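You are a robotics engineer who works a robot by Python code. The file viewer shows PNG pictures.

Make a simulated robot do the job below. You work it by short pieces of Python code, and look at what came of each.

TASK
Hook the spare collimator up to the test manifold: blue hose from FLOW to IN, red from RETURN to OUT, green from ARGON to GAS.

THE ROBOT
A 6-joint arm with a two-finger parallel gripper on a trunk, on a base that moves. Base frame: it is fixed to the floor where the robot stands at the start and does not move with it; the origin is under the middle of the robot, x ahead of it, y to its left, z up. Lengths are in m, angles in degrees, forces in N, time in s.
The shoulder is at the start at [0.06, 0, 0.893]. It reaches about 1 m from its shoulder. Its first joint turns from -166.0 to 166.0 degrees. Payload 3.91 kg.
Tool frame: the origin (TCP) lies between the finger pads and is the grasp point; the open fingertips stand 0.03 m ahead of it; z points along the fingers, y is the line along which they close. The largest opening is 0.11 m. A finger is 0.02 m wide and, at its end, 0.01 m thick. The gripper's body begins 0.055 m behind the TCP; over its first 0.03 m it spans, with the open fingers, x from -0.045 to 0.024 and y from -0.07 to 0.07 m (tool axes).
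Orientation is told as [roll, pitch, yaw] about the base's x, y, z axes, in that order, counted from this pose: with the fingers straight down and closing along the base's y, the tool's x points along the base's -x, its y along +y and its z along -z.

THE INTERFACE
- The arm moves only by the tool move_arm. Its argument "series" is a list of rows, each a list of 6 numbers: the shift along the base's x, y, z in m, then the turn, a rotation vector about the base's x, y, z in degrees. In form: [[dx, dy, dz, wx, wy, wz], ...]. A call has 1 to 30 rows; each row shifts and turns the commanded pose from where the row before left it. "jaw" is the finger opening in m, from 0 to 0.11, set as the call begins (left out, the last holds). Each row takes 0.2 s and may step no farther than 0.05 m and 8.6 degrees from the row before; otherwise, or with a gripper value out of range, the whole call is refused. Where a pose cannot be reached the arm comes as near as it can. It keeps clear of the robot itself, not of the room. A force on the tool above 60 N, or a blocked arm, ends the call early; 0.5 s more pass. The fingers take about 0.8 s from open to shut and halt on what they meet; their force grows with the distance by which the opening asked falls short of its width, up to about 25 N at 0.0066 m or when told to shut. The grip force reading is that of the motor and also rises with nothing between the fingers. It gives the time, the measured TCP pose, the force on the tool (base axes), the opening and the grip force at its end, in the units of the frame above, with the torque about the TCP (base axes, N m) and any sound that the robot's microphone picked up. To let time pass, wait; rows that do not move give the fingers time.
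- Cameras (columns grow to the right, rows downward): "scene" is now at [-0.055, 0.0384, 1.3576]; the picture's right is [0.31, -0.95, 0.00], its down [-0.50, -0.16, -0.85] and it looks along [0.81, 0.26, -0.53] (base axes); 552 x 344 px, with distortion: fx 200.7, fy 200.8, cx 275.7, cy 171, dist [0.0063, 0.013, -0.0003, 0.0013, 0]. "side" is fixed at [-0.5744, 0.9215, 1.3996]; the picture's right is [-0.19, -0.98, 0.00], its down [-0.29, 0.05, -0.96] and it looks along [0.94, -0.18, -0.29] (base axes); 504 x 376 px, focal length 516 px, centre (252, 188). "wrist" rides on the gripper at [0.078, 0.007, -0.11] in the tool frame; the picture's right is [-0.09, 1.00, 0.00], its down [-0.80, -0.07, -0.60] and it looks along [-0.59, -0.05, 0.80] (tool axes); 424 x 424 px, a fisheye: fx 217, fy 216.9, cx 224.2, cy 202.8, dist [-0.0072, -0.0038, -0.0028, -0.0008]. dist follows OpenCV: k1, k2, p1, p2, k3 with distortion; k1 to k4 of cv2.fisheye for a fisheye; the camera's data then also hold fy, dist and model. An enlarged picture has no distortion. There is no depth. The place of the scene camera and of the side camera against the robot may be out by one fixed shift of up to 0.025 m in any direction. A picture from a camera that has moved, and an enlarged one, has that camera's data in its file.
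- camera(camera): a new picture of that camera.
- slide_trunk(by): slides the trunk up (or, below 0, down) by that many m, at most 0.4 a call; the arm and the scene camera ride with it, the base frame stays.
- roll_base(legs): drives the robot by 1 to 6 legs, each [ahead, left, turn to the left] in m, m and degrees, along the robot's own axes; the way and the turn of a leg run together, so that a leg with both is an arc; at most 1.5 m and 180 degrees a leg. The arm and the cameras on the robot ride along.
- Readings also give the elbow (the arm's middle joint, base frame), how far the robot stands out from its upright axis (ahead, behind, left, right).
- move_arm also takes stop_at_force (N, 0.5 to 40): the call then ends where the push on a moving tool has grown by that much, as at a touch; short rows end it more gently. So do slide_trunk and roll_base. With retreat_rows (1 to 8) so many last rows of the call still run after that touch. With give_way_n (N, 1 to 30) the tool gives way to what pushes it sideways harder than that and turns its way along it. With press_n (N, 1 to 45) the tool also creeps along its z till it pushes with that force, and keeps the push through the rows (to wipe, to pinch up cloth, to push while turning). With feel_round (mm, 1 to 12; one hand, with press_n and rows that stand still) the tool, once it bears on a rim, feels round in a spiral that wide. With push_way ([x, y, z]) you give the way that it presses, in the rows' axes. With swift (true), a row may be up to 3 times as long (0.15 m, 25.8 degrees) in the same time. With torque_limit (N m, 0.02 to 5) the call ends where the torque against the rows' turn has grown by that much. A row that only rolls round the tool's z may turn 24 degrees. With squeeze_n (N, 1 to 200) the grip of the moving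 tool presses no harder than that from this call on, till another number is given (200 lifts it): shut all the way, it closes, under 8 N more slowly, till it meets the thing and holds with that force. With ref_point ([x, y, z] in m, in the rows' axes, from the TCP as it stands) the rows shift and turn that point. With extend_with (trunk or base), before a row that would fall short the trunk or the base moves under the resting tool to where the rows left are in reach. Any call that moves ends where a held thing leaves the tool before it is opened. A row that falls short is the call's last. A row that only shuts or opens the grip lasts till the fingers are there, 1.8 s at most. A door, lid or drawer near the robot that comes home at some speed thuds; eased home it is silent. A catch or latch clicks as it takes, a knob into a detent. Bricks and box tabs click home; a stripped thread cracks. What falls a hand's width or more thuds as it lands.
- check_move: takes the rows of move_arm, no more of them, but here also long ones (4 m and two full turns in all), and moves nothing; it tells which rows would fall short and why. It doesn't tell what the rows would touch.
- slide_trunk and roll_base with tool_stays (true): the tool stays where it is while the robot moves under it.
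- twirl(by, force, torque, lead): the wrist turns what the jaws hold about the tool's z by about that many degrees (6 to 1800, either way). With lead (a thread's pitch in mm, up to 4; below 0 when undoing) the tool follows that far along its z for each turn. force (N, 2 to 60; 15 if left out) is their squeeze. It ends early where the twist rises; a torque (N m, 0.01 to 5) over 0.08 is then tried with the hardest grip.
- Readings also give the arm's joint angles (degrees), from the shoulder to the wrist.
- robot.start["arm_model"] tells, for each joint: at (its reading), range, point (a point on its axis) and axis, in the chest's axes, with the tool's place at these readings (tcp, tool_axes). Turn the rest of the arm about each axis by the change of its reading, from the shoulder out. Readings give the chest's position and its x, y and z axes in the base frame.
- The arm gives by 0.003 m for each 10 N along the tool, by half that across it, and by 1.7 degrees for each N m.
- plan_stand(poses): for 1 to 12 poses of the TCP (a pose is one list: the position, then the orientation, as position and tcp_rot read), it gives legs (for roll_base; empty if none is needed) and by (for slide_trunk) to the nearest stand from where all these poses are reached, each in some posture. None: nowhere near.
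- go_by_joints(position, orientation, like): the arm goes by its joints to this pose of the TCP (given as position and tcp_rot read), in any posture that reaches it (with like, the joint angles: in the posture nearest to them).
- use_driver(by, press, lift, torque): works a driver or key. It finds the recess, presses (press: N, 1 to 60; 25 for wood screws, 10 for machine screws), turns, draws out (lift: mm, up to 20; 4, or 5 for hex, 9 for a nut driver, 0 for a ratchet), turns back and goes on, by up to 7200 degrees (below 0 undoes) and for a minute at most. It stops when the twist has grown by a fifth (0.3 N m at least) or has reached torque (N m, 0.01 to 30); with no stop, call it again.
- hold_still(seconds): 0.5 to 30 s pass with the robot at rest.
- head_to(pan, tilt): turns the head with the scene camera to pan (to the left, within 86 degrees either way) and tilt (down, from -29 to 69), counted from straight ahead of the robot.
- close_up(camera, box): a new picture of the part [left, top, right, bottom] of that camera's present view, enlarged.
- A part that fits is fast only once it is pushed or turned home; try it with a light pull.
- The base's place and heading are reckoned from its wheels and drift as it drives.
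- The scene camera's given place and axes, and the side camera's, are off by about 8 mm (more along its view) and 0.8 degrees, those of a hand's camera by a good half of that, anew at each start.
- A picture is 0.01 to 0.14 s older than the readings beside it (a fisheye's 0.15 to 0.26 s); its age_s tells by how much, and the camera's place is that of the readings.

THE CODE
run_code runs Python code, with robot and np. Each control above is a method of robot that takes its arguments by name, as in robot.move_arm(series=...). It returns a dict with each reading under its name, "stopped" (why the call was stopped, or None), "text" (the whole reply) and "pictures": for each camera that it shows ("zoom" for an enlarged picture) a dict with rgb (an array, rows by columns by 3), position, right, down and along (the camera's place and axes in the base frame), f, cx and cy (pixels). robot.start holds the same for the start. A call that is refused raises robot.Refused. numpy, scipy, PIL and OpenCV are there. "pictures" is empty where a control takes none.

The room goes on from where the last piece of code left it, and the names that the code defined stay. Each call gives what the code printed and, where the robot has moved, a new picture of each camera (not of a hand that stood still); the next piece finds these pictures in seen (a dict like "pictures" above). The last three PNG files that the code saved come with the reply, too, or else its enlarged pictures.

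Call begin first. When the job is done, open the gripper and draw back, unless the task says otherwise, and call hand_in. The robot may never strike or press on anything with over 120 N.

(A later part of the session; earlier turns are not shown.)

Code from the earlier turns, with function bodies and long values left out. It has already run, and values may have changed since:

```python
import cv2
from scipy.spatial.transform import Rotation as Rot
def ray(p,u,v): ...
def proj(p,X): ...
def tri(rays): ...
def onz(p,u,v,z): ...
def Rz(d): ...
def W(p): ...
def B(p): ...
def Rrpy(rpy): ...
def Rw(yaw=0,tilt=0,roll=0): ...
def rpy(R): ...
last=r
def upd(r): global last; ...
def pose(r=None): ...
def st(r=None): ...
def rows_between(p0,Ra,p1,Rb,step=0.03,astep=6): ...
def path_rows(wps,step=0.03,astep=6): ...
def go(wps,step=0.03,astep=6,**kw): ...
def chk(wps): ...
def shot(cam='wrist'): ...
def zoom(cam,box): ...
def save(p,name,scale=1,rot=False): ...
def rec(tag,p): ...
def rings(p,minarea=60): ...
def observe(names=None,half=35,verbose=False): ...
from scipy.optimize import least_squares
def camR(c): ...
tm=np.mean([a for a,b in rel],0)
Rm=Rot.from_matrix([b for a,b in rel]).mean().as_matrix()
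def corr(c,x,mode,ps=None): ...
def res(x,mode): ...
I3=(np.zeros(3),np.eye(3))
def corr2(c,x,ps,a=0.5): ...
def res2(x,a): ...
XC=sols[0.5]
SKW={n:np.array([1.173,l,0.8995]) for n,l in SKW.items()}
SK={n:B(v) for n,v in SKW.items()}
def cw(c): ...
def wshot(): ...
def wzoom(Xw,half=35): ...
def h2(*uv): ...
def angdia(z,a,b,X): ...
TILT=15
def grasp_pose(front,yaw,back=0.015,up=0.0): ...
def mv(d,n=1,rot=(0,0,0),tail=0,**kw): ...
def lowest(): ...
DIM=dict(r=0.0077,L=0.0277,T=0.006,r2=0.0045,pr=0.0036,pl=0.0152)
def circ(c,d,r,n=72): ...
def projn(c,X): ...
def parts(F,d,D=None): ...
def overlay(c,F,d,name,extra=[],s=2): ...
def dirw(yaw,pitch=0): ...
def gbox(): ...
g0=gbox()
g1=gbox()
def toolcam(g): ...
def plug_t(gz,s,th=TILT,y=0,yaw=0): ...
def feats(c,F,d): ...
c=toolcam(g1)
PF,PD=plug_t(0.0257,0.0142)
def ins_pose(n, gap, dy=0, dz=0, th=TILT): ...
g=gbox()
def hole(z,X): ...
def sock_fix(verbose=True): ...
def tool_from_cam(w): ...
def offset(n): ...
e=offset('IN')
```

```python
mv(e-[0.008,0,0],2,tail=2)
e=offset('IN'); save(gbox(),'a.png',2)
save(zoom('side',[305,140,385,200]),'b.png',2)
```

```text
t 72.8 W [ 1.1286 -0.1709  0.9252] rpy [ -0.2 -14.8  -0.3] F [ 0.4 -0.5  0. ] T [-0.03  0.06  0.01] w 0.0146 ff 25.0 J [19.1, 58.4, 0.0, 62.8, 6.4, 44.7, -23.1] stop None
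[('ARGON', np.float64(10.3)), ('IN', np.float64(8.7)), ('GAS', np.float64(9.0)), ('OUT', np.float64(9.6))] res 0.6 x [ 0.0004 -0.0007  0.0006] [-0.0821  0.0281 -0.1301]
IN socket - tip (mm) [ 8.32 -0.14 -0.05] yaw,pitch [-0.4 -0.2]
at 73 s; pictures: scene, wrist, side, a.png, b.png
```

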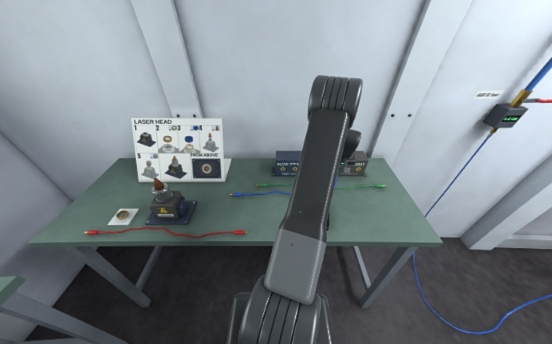

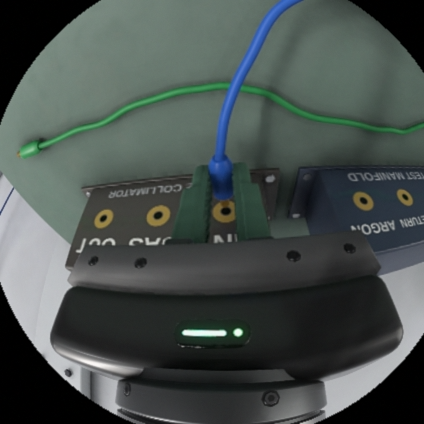

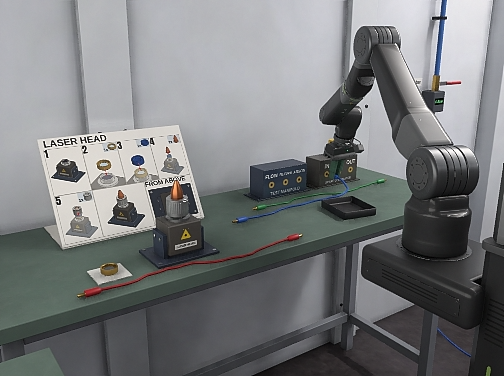

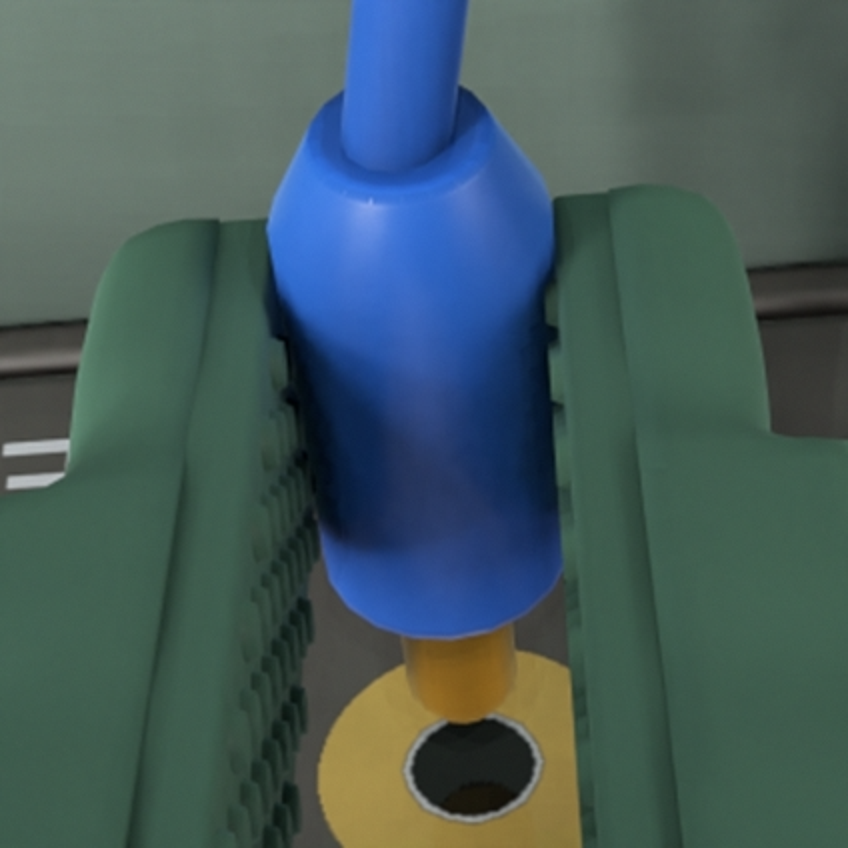

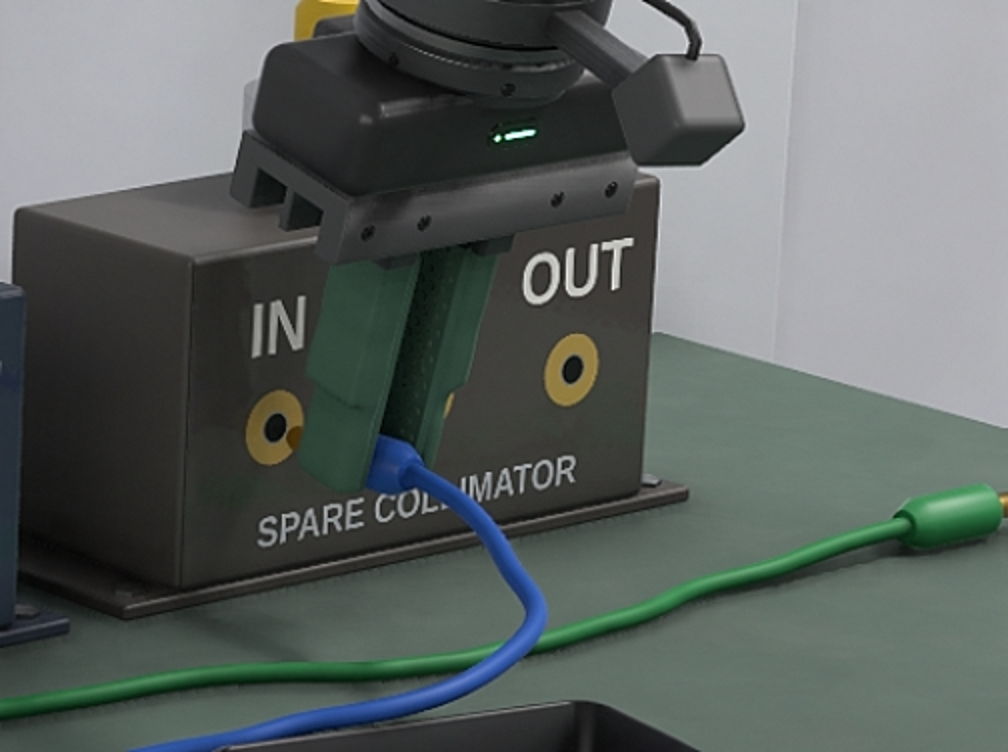

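```python
r=mv([0.016,0,0],8,stop_at_force=8); r=mv([0,0,0],3); print(r['text'])
e=offset('IN'); save(gbox(),'a.png',2)
```

```text
t 74.8 W [ 1.1437 -0.1695  0.9257] rpy [ -0.2 -14.8  -0.3] F [-3.3 -0.8  3. ] T [ 0.02 -0.04  0.  ] w 0.0146 ff 25.0 J [18.7, 59.9, 0.0, 59.5, 6.0, 46.6, -22.2] stop None
t 75.5 W [ 1.1437 -0.1694  0.9257] rpy [ -0.2 -14.8  -0.3] F [-3.4  1.   2. ] T [ 0.    0.01 -0.01] w 0.0146 ff 25.1 J [18.7, 59.9, 0.0, 59.5, 6.0, 46.5, -22.2] stop None
t: 75.5
position: [1.1185, 0.2929, 0.9257]
tcp_rot: [-0.2, -14.8, 22.8]
ft_force: [-3.5, -0.4, 2.0]
mean force: [-3.08, -1.05, 2.0]
torque: [0.0, 0.01, -0.01]
width: 0.0146
finger_force: 25.1
joint angles: [18.7, 59.9, 0.0, 59.5, 6.0, 46.5, -22.2]
elbow: [0.7787, 0.3169, 1.3534]
joints allow a turn about the tool's z of: [190.0, -150.0]
trunk travel left (down, up): [-0.507, 0.033]
robot x, y, heading: [0.3746, 0.2645, 23.1]
stands out: [0.721, 0.28, 0.28, 0.322]
chest position: [0.3783, 0.2683, 1.0914]
chest axes: [[0.9214, 0.3887, -0.0013], [-0.3887, 0.9214, 0.0008], [0.0015, -0.0002, 1.0]]
head pan, tilt: [0.0, 40.0]
[('ARGON', np.float64(10.4)), ('GAS', np.float64(9.0)), ('OUT', np.float64(9.7))] res 0.4 x [ 0.0003 -0.0001 -0.0003] [-0.0788  0.0001 -0.0513]
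IN socket - tip (mm) [-7.06  0.01 -0.97] yaw,pitch [-0.4 -0.2]
at 76 s; pictures: scene, wrist, side, a.png
```

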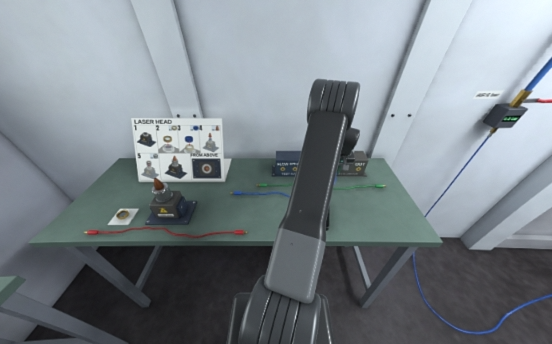

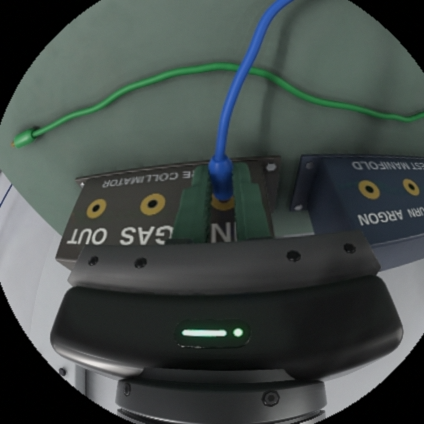

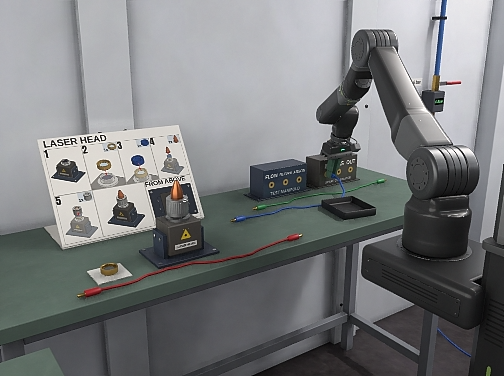

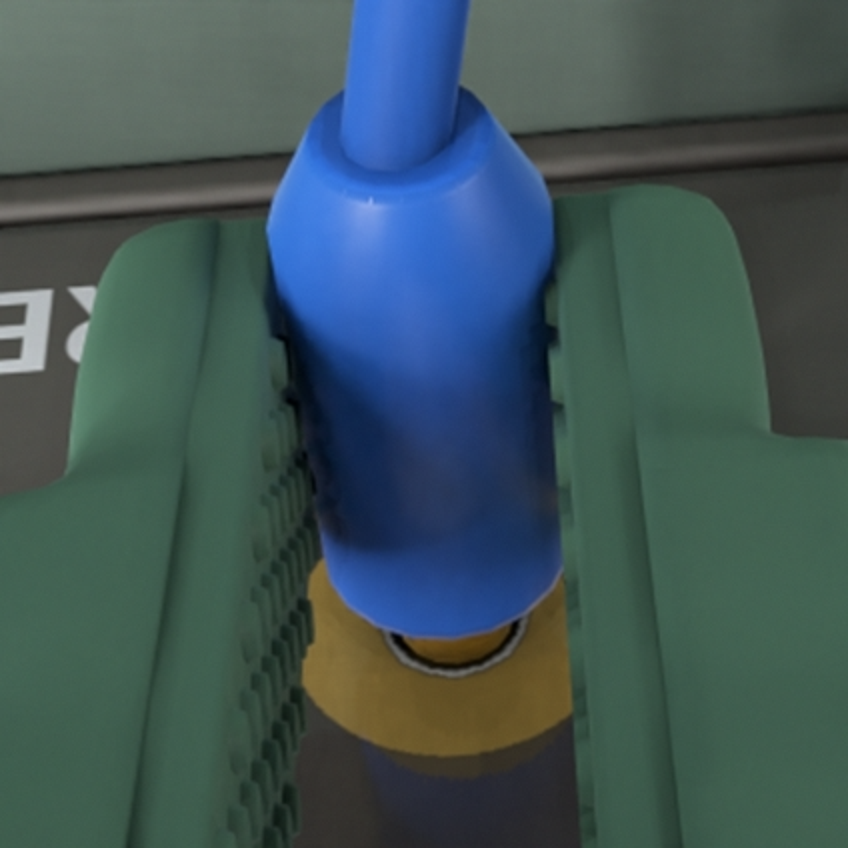

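```python
r=mv([0.002,-0.0001,0.0003],1); 
r=mv([0.011,0,0],11,stop_at_force=14); print(r['text']); r=mv([0,0,0],3); print(r['mean force'], r.keys())
e=offset('IN'); save(gbox(),'a.png',2); save(zoom('side',[305,140,385,200]),'b.png',2)
```

```text
t 76.0 W [ 1.1455 -0.1696  0.9241] rpy [ -0.2 -14.8  -0.3] F [-4.8  0.5  1.3] T [0.01 0.05 0.03] w 0.0146 ff 25.1 J [18.6, 60.0, 0.0, 59.1, 6.0, 46.8, -22.1] stop None
t 78.6 W [ 1.1522 -0.1691  0.9254] rpy [ -0.2 -14.2  -0.3] F [-13.8   0.8   4.1] T [-0.01  0.17  0.07] w 0.0146 ff 25.0 J [18.4, 61.1, 0.0, 57.0, 5.6, 48.4, -21.6] stop None heard=snap
t: 78.6
position: [1.1262, 0.2965, 0.9254]
tcp_rot: [-0.2, -14.2, 22.8]
ft_force: [-13.0, -4.7, 4.1]
torque: [-0.08, 0.15, 0.07]
width: 0.0146
finger_force: 25.0
joint angles: [18.4, 61.1, 0.0, 57.0, 5.6, 48.4, -21.6]
elbow: [0.7833, 0.3221, 1.3447]
joints allow a turn about the tool's z of: [190.0, -150.0]
trunk travel left (down, up): [-0.507, 0.033]
robot x, y, heading: [0.3746, 0.2645, 23.1]
stands out: [0.73, 0.28, 0.28, 0.322]
chest position: [0.378, 0.2679, 1.0915]
chest axes: [[0.9214, 0.3886, -0.0002], [-0.3886, 0.9214, 0.0007], [0.0004, -0.0005, 1.0]]
head pan, tilt: [0.0, 40.0]
heard: snap
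t 79.3 W [ 1.1522 -0.1691  0.9254] rpy [ -0.2 -14.2  -0.3] F [-13.6   1.    3. ] T [-0.04  0.17  0.04] w 0.0146 ff 25.0 J [18.4, 61.1, 0.0, 56.9, 5.6, 48.5, -21.6] stop None
[-12.61, -4.45, 3.76] dict_keys(['stopped', 'text', 't', 'position', 'tcp_rot', 'ft_force', 'mean force', 'torque', 'width', 'finger_force', 'joint angles', 'elbow', "joints allow a turn about the tool's z of", 'trunk travel left (down, up)', 'robot x, y, heading', 'stands out', 'chest position', 'chest axes', 'head pan, tilt', 'pictures'])
[('ARGON', np.float64(10.4)), ('GAS', np.float64(9.1)), ('OUT', np.float64(9.8))] res 0.2 x [ 0.0003  0.0001 -0.0001] [-0.0903  0.0041 -0.0023]
IN socket - tip (mm) [-15.13   0.08  -0.88] yaw,pitch [-0.4 -0.7]
at 79 s; pictures: scene, wrist, side, a.png, b.png
```

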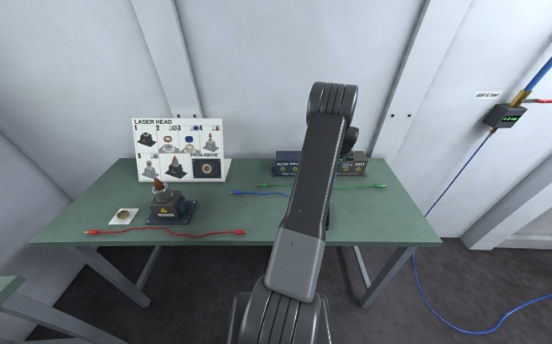

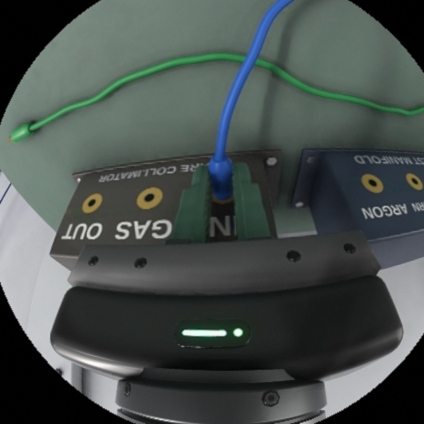

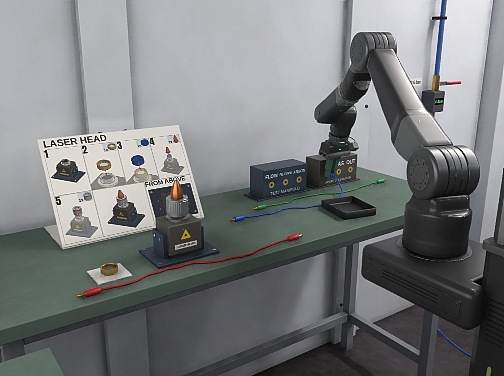

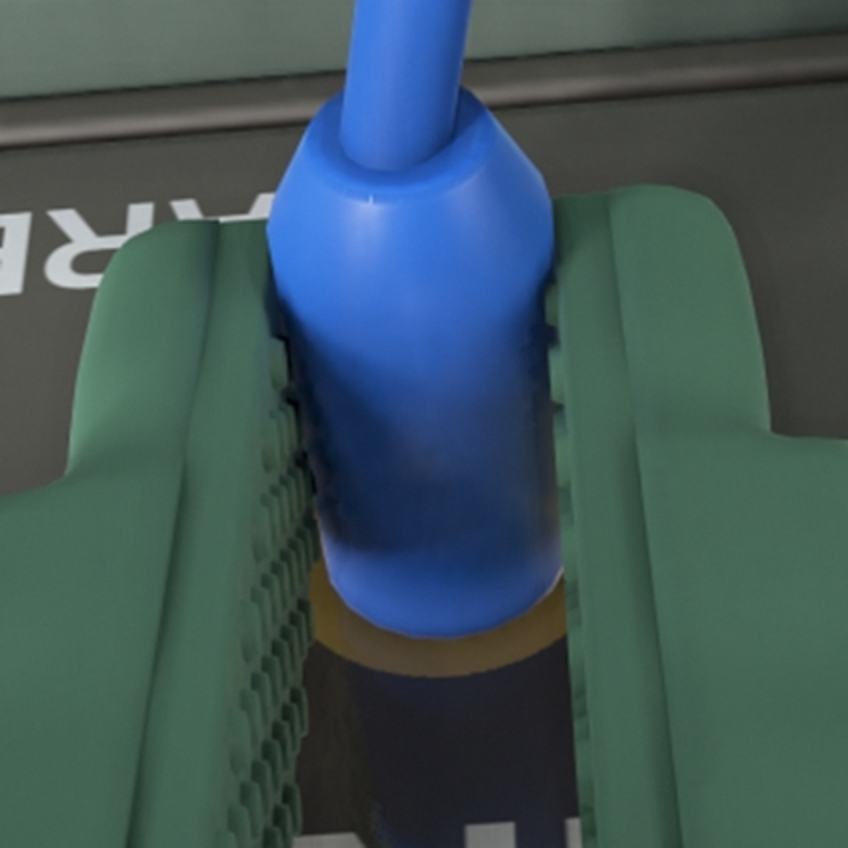

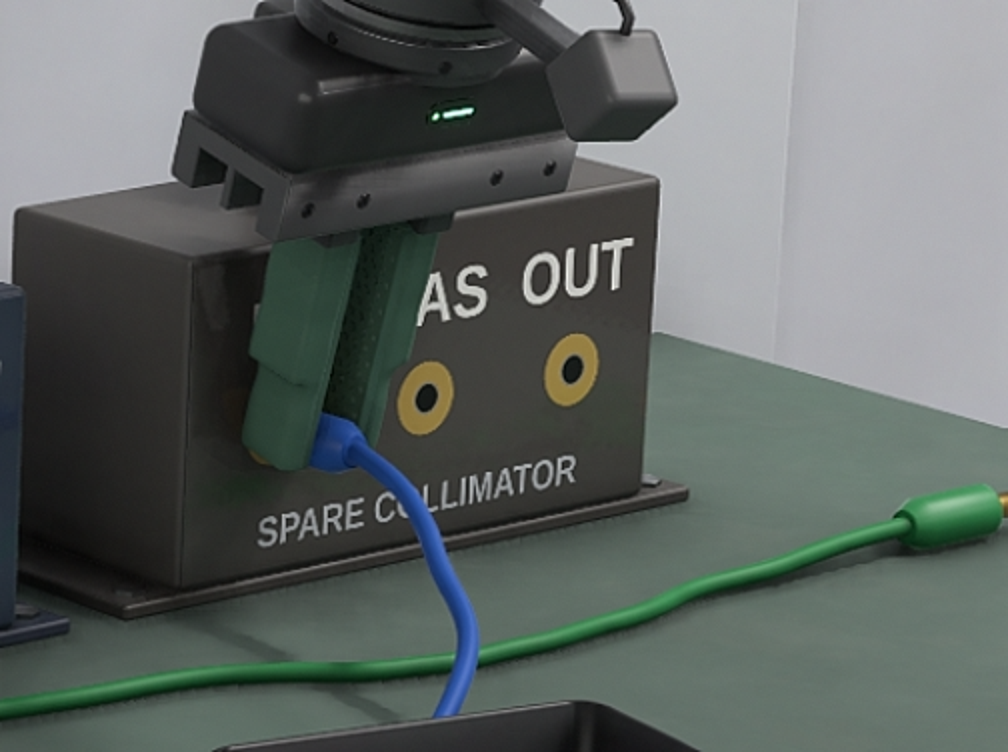

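```python
def mf(): return W(last['mean force']).round(1)
for d in [-0.003,-0.001,-0.001]:
    r=mv([d,0,0],1,tail=3); print(mf()); e=offset('IN')
```

```text
t 80.2 W [ 1.1521 -0.1691  0.9253] rpy [ -0.3 -14.6  -0.4] F [-7.9 -0.2  2.9] T [ 0.03  0.05 -0.01] w 0.0146 ff 25.2 J [18.4, 60.8, 0.0, 57.4, 5.7, 47.9, -21.7] stop None
[-7.   0.2  2.6]
[('ARGON', np.float64(10.4)), ('GAS', np.float64(9.1)), ('OUT', np.float64(9.8))] res 0.3 x [ 0.0002 -0.0001 -0.0006] [-0.041  -0.0114 -0.0327]
IN socket - tip (mm) [-15.13   0.06  -0.94] yaw,pitch [-0.4 -0.4]
t 81.1 W [ 1.152  -0.169   0.9252] rpy [ -0.3 -14.7  -0.4] F [-3.2  0.6  1.4] T [ 0.    0.03 -0.02] w 0.0146 ff 25.2 J [18.4, 60.7, 0.0, 57.6, 5.8, 47.6, -21.8] stop None
[-3.8  0.5  2.1]
[('ARGON', np.float64(10.4)), ('GAS', np.float64(9.1)), ('OUT', np.float64(9.8))] res 0.3 x [ 0.0004 -0.0003 -0.0001] [-0.0415  0.0067 -0.0441]
IN socket - tip (mm) [-15.13   0.08  -0.94] yaw,pitch [-0.4 -0.3]
t 82.0 W [ 1.1519 -0.1691  0.9251] rpy [ -0.2 -15.   -0.3] F [-1.2 -1.6  1.7] T [-0.03 -0.07  0.03] w 0.0146 ff 24.6 J [18.4, 60.6, 0.0, 57.9, 5.9, 47.3, -21.9] stop None
[-0.9 -0.6  2.1]
[('ARGON', np.float64(10.5)), ('GAS', np.float64(9.1)), ('OUT', np.float64(9.8))] res 0.3 x [-0.0001 -0.0001  0.0006] [-0.1178  0.0145 -0.091 ]
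IN socket - tip (mm) [-15.16   0.07  -0.93] yaw,pitch [-0.3 -0. ]
at 82 s; pictures: scene, wrist, side, 193_zoom.png, 194_zoom.png, 195_zoom.png
```

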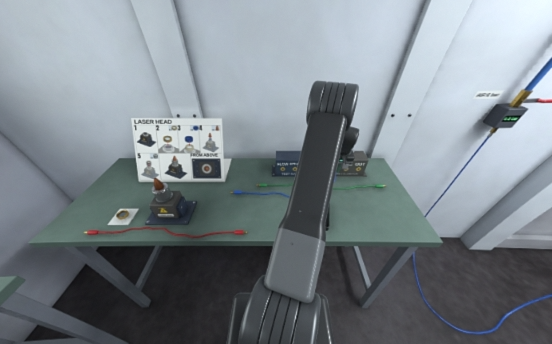

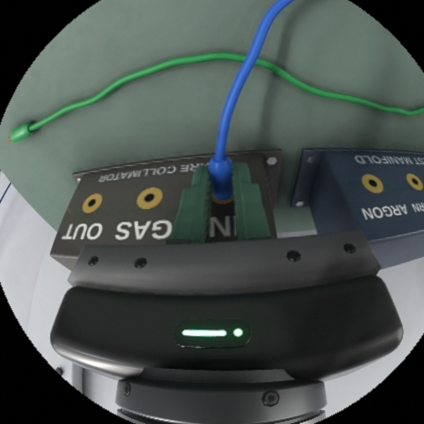

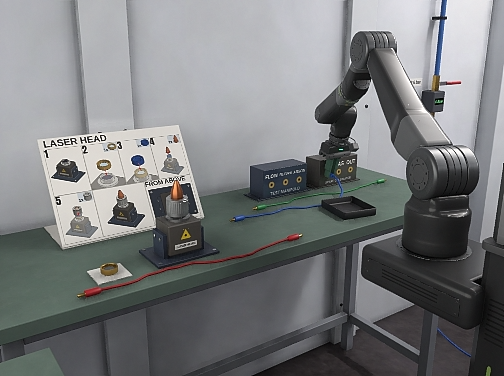

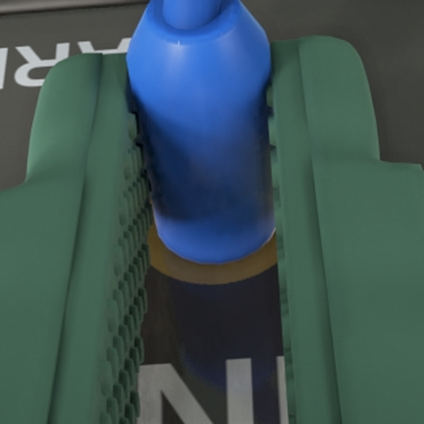

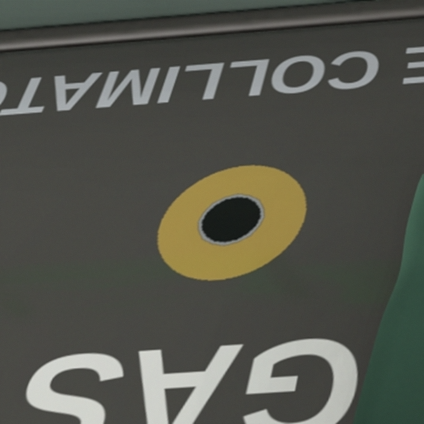

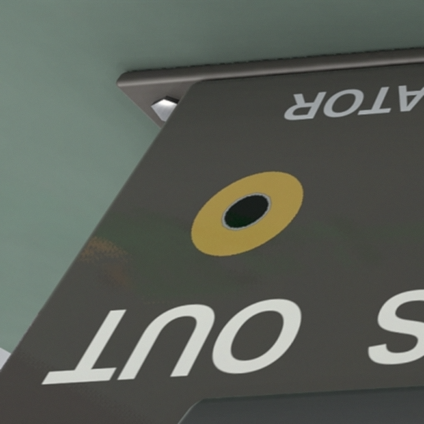

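```python
r=mv([-0.0016,0,0.0003],1,tail=3); print(mf()); e=offset('IN')
r=mv([0.002,0,0],1,tail=3); print(mf()); e=offset('IN')
mv([0,0,0],1,tail=2,jaw=0.032)
mv([-0.012,0,0.045],3)
save(wzoom(SKW['IN']-[0.012,0,0],40),'a.png',2); save(zoom('side',[305,140,385,200]),'b.png',2)
```

```text
t 82.9 W [ 1.1518 -0.1691  0.9249] rpy [ -0.3 -15.1  -0.3] F [ 2.6 -1.2  0.8] T [-0.02 -0.13  0.  ] w 0.0146 ff 24.7 J [18.5, 60.5, 0.0, 58.1, 6.0, 46.9, -21.9] stop None
[ 2.5 -0.8  2.1]
[('ARGON', np.float64(10.4)), ('GAS', np.float64(9.0)), ('OUT', np.float64(9.8))] res 0.4 x [ 0.0003 -0.0001 -0.0007] [-0.0539 -0.0121 -0.0667]
IN socket - tip (mm) [-15.11   0.07  -0.99] yaw,pitch [-0.4  0.1]
t 83.8 W [ 1.152  -0.169   0.9251] rpy [ -0.3 -14.9  -0.3] F [ 1.  -0.7 -0.1] T [-0.01 -0.06  0.02] w 0.0146 ff 24.6 J [18.4, 60.6, 0.0, 57.9, 5.9, 47.3, -21.8] stop None
[ 0.9 -0.3  0.4]
[('ARGON', np.float64(10.4)), ('GAS', np.float64(9.0)), ('OUT', np.float64(9.7))] res 0.4 x [ 0.0006  0.0002 -0.0002] [-0.0427  0.0115 -0.1252]
IN socket - tip (mm) [-15.12   0.03  -0.97] yaw,pitch [-0.4 -0.1]
t 85.2 W [ 1.1519 -0.1697  0.9252] rpy [ -0.3 -14.8  -0.3] F [-0.6 -0.5  0.4] T [0.   0.01 0.02] w 0.0315 ff 0.1 J [18.4, 60.7, 0.0, 57.7, 5.9, 47.4, -21.7] stop None
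t 86.2 W [ 1.1408 -0.1702  0.9695] rpy [ -0.3 -14.9  -0.3] F [ 0.6 -0.7 -0.2] T [-0.   -0.03  0.  ] w 0.0315 ff 0.0 J [18.7, 55.8, 0.0, 59.6, 5.8, 50.5, -21.8] stop None
at 86 s; pictures: scene, wrist, side, a.png, b.png
```

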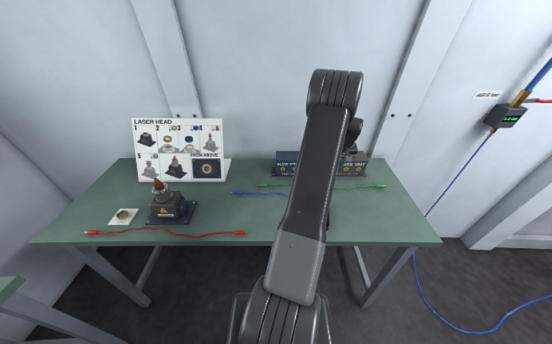

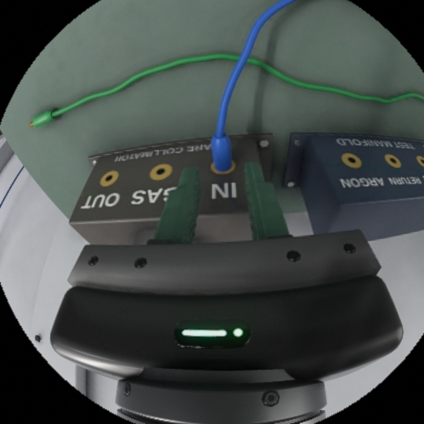

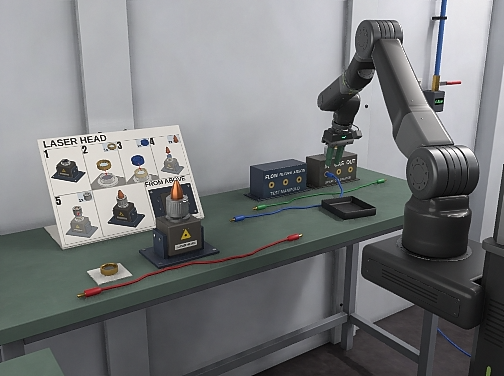

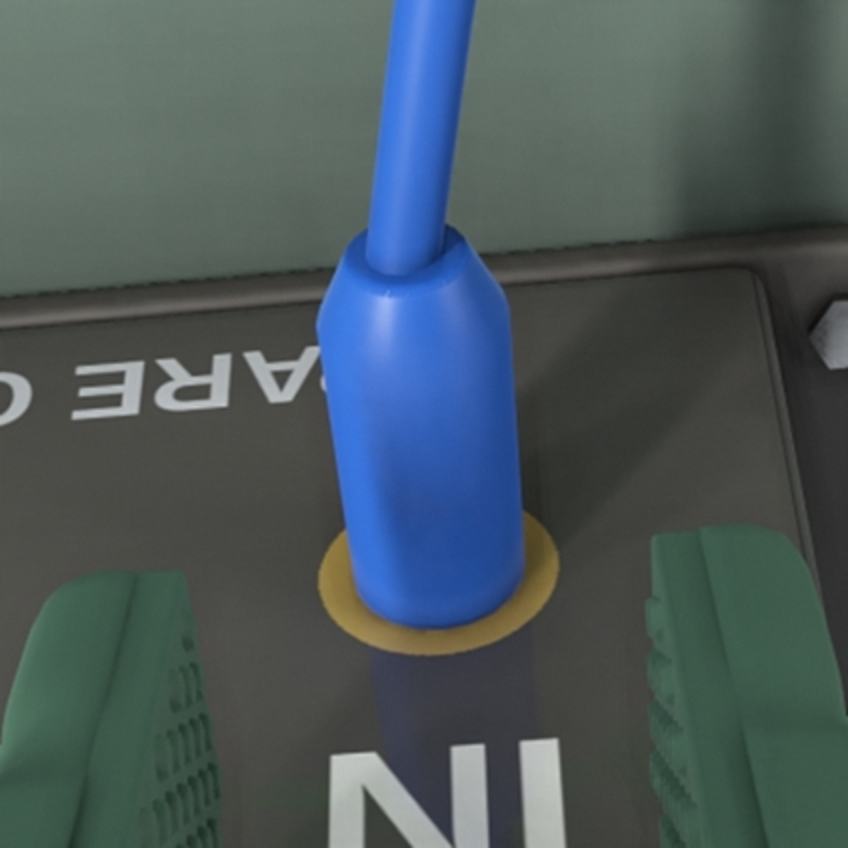

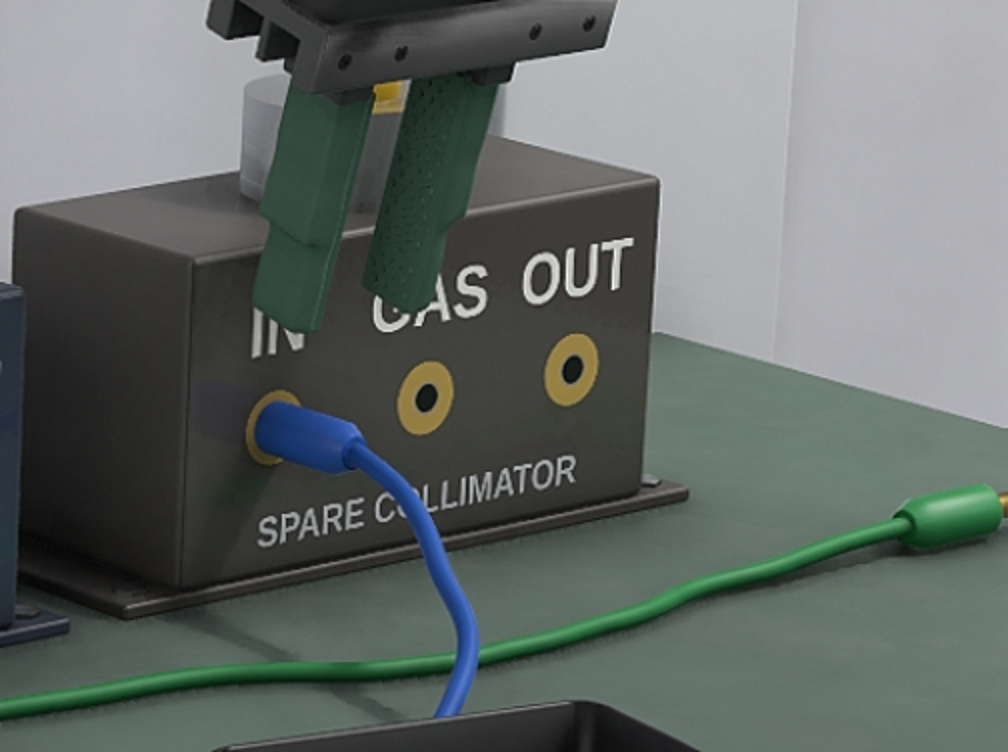

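```python
print(W(onz(seen['side'],233,220,0.858)), W(onz(seen['scene'],231,195,0.858)))
go([([1.06,-0.12,1.03],Rw(0,TILT)),([1.03,0.15,1.02],Rw(60,TILT)),([1.03,0.28,0.96],Rw(90,TILT))],jaw=0.035)
z=wzoom([1.03,0.30,0.858],45); save(z,'a.png',2)
```

```text
[1.0735 0.3098 0.858 ] [1.0361 0.3017 0.858 ]
t 91.2 W [1.0283 0.2792 0.9591] rpy [  0.2 -14.7  90.1] F [ 0.4  0.2 -0.9] T [ 0.01 -0.02  0.  ] w 0.0346 ff 0.0 J [-20.9, 46.3, 0.0, 79.0, 18.0, 51.0, -80.5] stop None
at 91 s; pictures: scene, wrist, side, a.png
```

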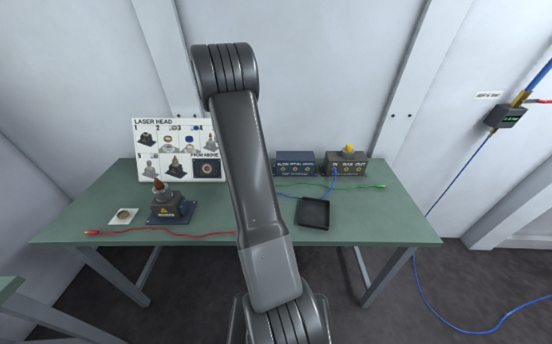

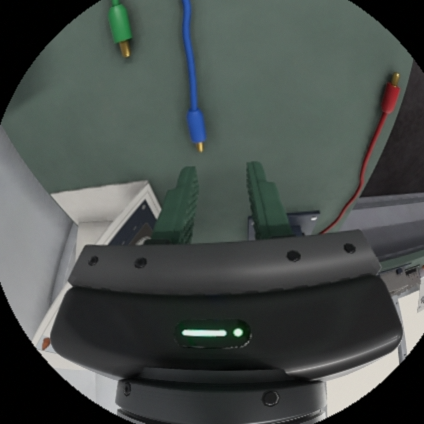

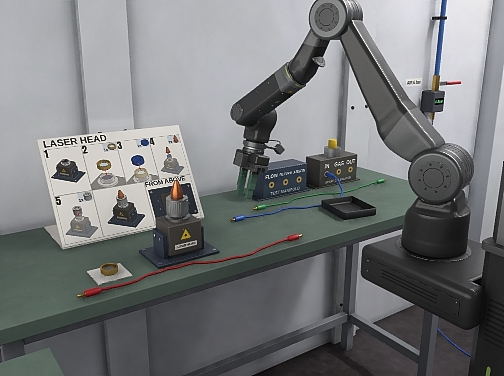

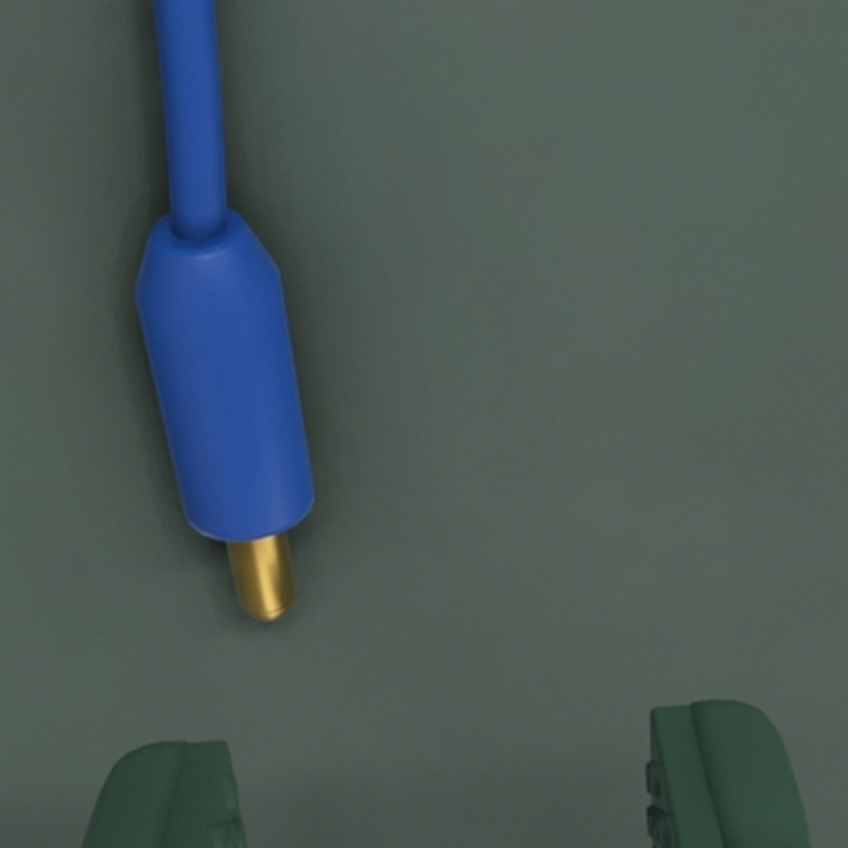

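```python
def locate(z,tip,front,rear):
    T,F,Rr=[W(onz(z,*h2(*q),0.858)) for q in (tip,front,rear)]
    d=T-Rr; yaw=np.degrees(np.arctan2(d[1],d[0])); d/=np.linalg.norm(d)
    Fm=((T-0.0124*d)+F+(Rr+0.034*d))/3
    print('front',Fm,'yaw',round(yaw,1),'len',np.linalg.norm(T-Rr).round(4)); return Fm,yaw
F,yaw=locate(z,(265,595),(251,503),(198,226))
go([grasp_pose(F,yaw,up=0.02)],step=0.02); mv([0,0,0],2)
z=wzoom(F-0.012*W(dirw(yaw)),40); overlay(z,B(F),dirw(yaw),'a.png')
```

```text
front [1.0528 0.3025 0.858 ] yaw 89.1 len 0.0477
t 92.5 W [1.0539 0.2807 0.9037] rpy [ -0.1 -15.1  88.9] F [-0.7 -0.6  0.8] T [ 0.01 -0.02 -0.02] w 0.0346 ff 0.0 J [-20.1, 53.7, 0.0, 75.4, 19.4, 47.0, -81.8] stop None
t 93.0 W [1.054  0.2808 0.9037] rpy [ -0.1 -15.1  88.9] F [ 0.  -0.4 -0.7] T [-0.    0.02  0.01] w 0.0346 ff 0.1 J [-20.1, 53.7, 0.0, 75.4, 19.3, 47.0, -81.8] stop None
at 93 s; pictures: scene, wrist, side, a.png
```

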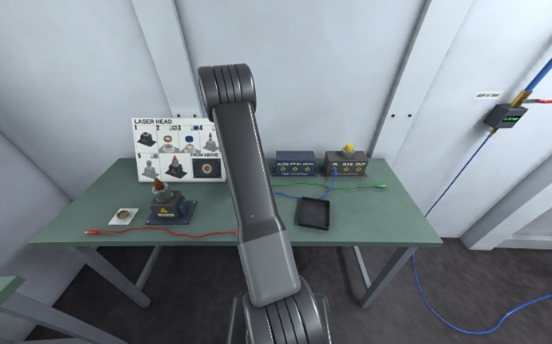

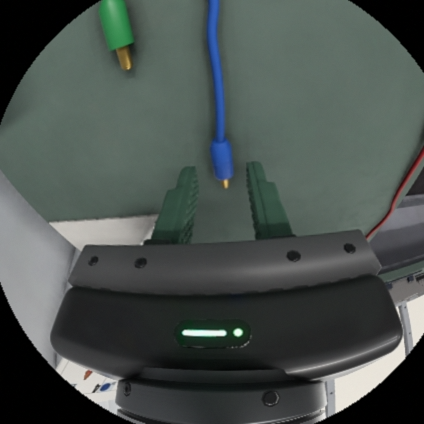

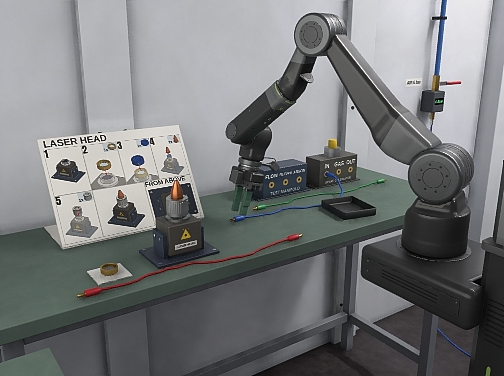

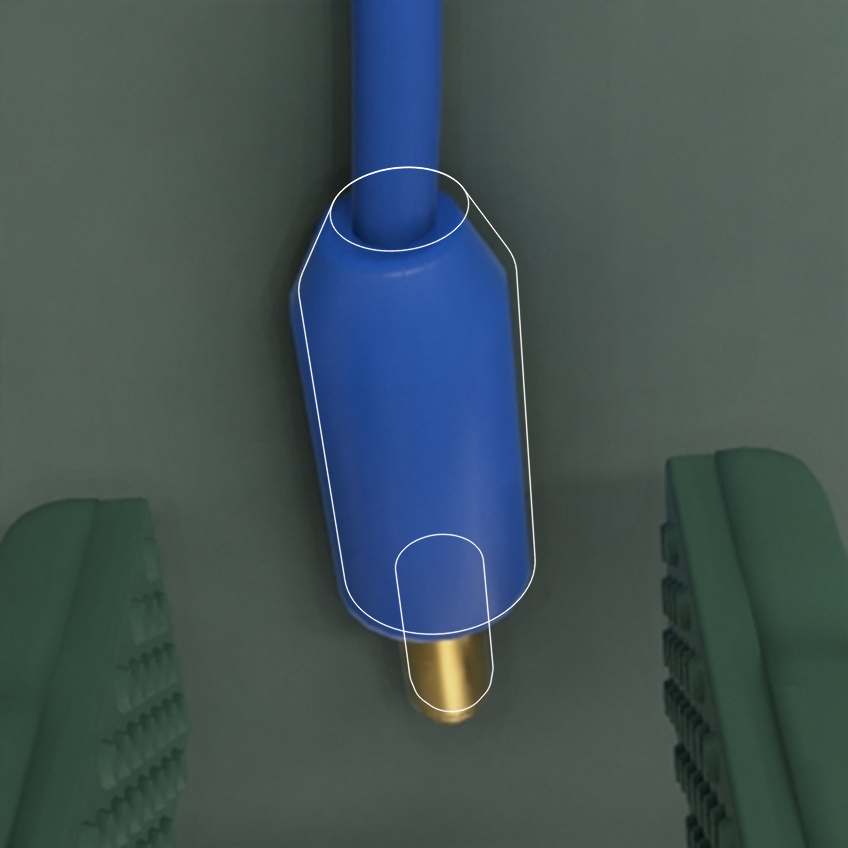

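```python
def pick(dxy=(0,0),lift=0.05):
    global g0,g1
    mv([dxy[0],dxy[1],0.857-lowest()],2)
    r=mv([0,0,-0.012],8,stop_at_force=3); print('touch',round(lowest(),4))
    mv([0,0,0.001],1,tail=1)
    mv([0,0,0],1,tail=2,jaw=0.0); g0=gbox()
    mv([0,0,lift],3,tail=1); g1=gbox()
pick((0,0.0005))
overlay(toolcam(g1),PF,PD,'a.png')
```

```text
t 93.8 W [1.0528 0.2831 0.8887] rpy [  0.  -15.1  88.9] F [ 1.3 -0.2  0.4] T [-0.02 -0.01 -0.02] w 0.0346 ff 0.1 J [-20.1, 55.3, 0.0, 75.4, 19.8, 45.6, -82.5] stop None
t 95.7 W [1.0535 0.2814 0.8801] rpy [ -0.1 -15.1  88.9] F [-0.4  0.3 -0.4] T [-0.01  0.02  0.  ] w 0.0346 ff 0.1 J [-20.1, 56.1, 0.0, 75.3, 20.1, 44.9, -82.8] stop stopped in row 7: the force on the tool changed by as much as was asked; the commanded pose now lies on the row's line, as far along as the tool got
touch 0.8485
t 96.2 W [1.0538 0.2819 0.8817] rpy [ -0.1 -15.1  88.9] F [ 0.1  0.1 -0.7] T [ 0.04  0.01 -0.01] w 0.0346 ff 0.1 J [-20.1, 55.9, 0.0, 75.3, 20.0, 45.0, -82.8] stop None
t 97.6 W [1.0545 0.282  0.8835] rpy [  0.  -15.1  88.9] F [ 0.5 -0.6  0.3] T [ 0.01 -0.05  0.02] w 0.0145 ff 25.1 J [-20.2, 56.0, 0.0, 75.1, 19.9, 45.1, -82.7] stop None
t 98.9 W [1.0531 0.2828 0.9323] rpy [  0.  -15.1  88.9] F [-0.4 -0.1  0.2] T [ 0.01 -0.   -0.05] w 0.0145 ff 24.9 J [-20.2, 50.9, 0.0, 75.3, 18.5, 49.8, -80.4] stop None
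at 99 s; pictures: scene, wrist, side, a.png
```

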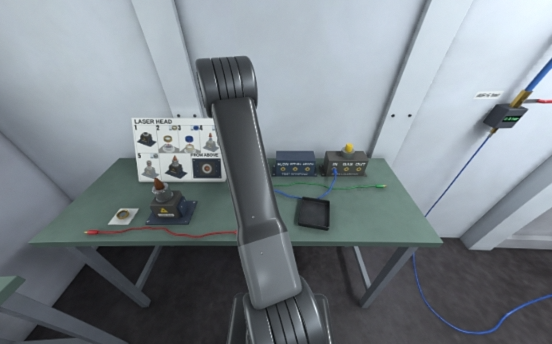

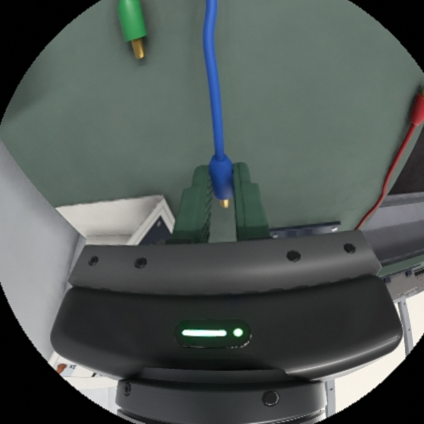

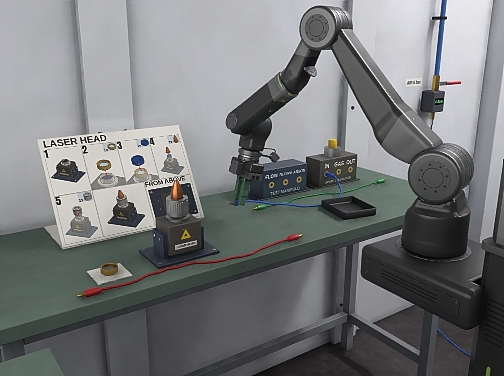

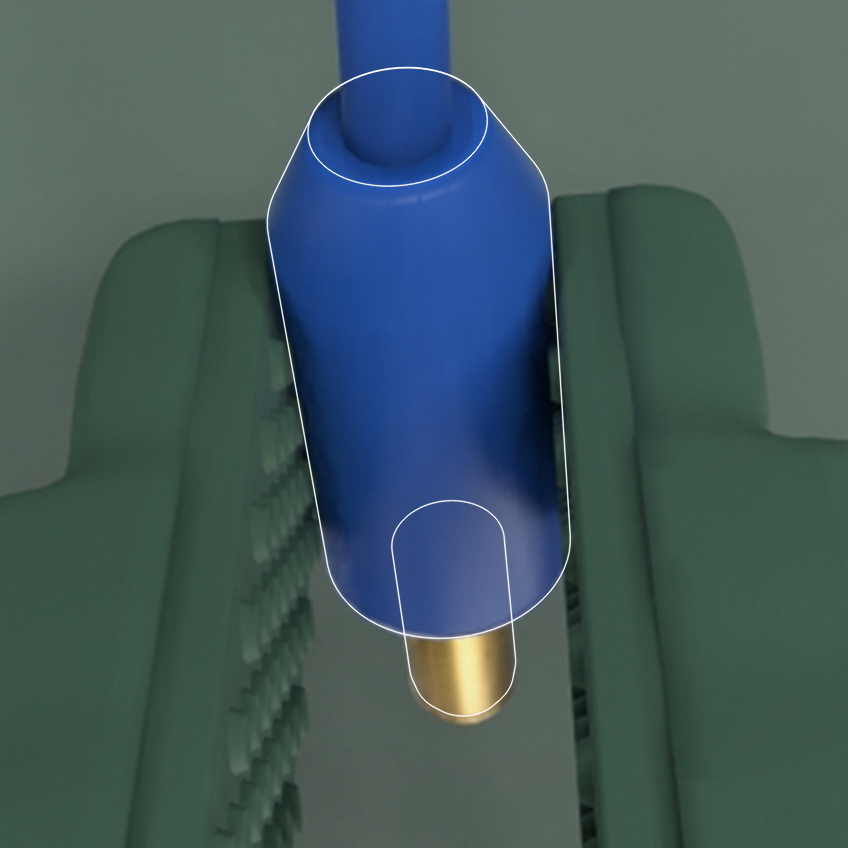

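```python
go([([1.02,0.24,1.00],Rw(75,TILT)),([0.99,0.12,1.00],Rw(25,TILT)),([1.03,0.08,0.97],Rw(0,TILT)),ins_pose('FLOW',0.035,dz=0.008),ins_pose('FLOW',0.02,dz=0.001)],step=0.02); mv([0,0,0],2)
e=offset('FLOW'); overlay(toolcam(gbox()),PF,PD,'a.png')
```

```text
t 104.5 W [1.1167 0.0773 0.9259] rpy [ -0.1 -15.2   0.1] F [-0.1  0.4 -0.5] T [0.04 0.   0.01] w 0.0146 ff 24.5 J [-4.8, 51.6, 0.0, 79.5, -2.1, 33.6, 6.0] stop None
t 105.2 W [1.1167 0.0774 0.9257] rpy [ -0.1 -15.2   0.1] F [ 0.4 -0.2  0. ] T [ 0.05 -0.    0.01] w 0.0146 ff 25.6 J [-4.8, 51.6, 0.0, 79.5, -2.1, 33.6, 6.0] stop None
[('FLOW', np.float64(8.7)), ('RETURN', np.float64(9.0)), ('ARGON', np.float64(9.6))] res 0.1 x [-0.0001 -0.0005 -0.0009] [ 0.0445 -0.0361 -0.0051]
FLOW socket - tip (mm) [19.15  1.7  -2.41] yaw,pitch [0.1 0.3]
at 105 s; pictures: scene, wrist, side, a.png
```

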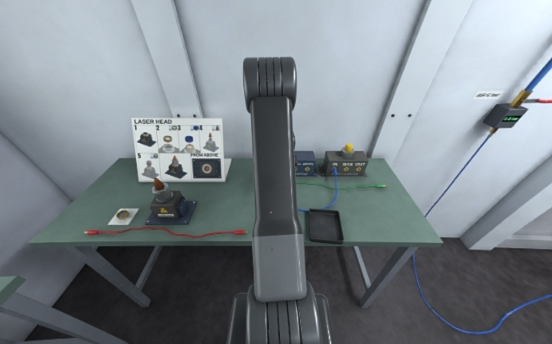

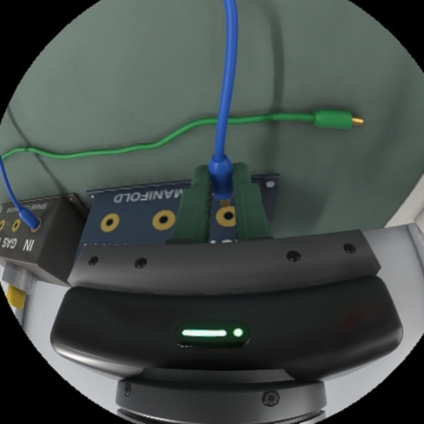

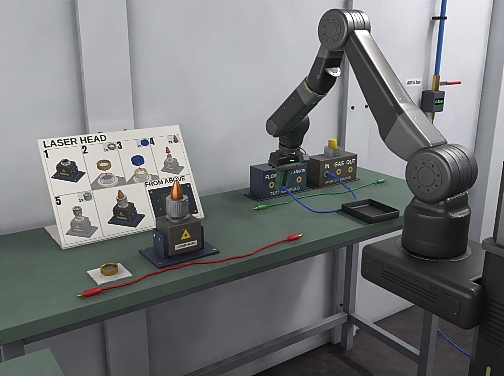

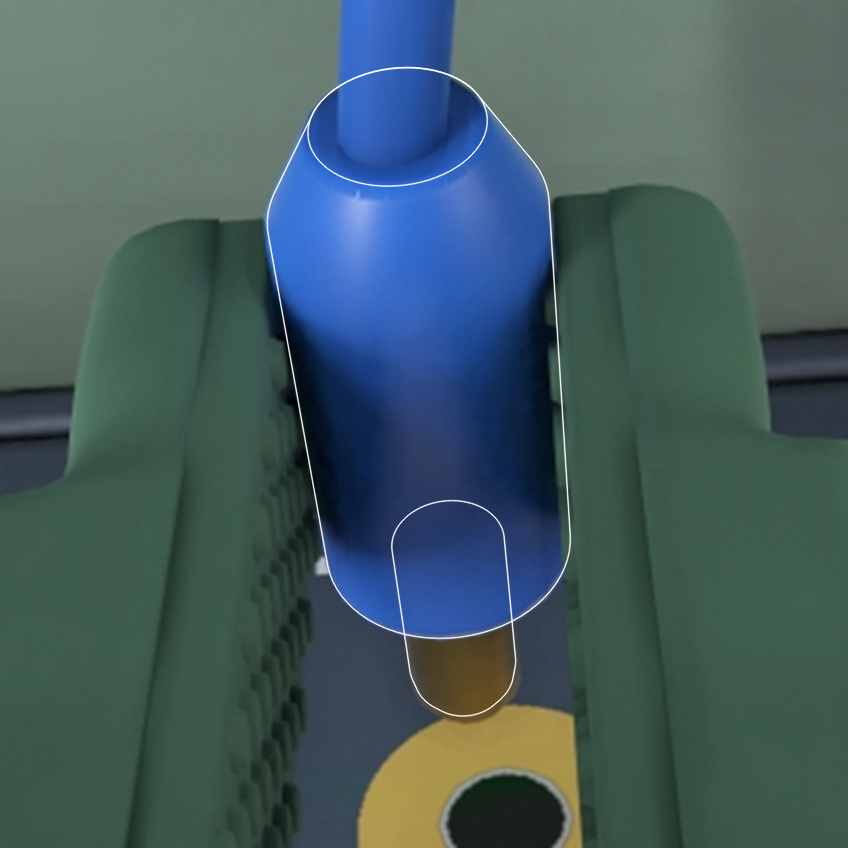

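```python
save(zoom('side',[280,160,420,265]),'a.png',2); save(zoom('scene',[270,170,380,260]),'b.png',2)
```

```text
at 105 s; pictures: a.png, b.png
```

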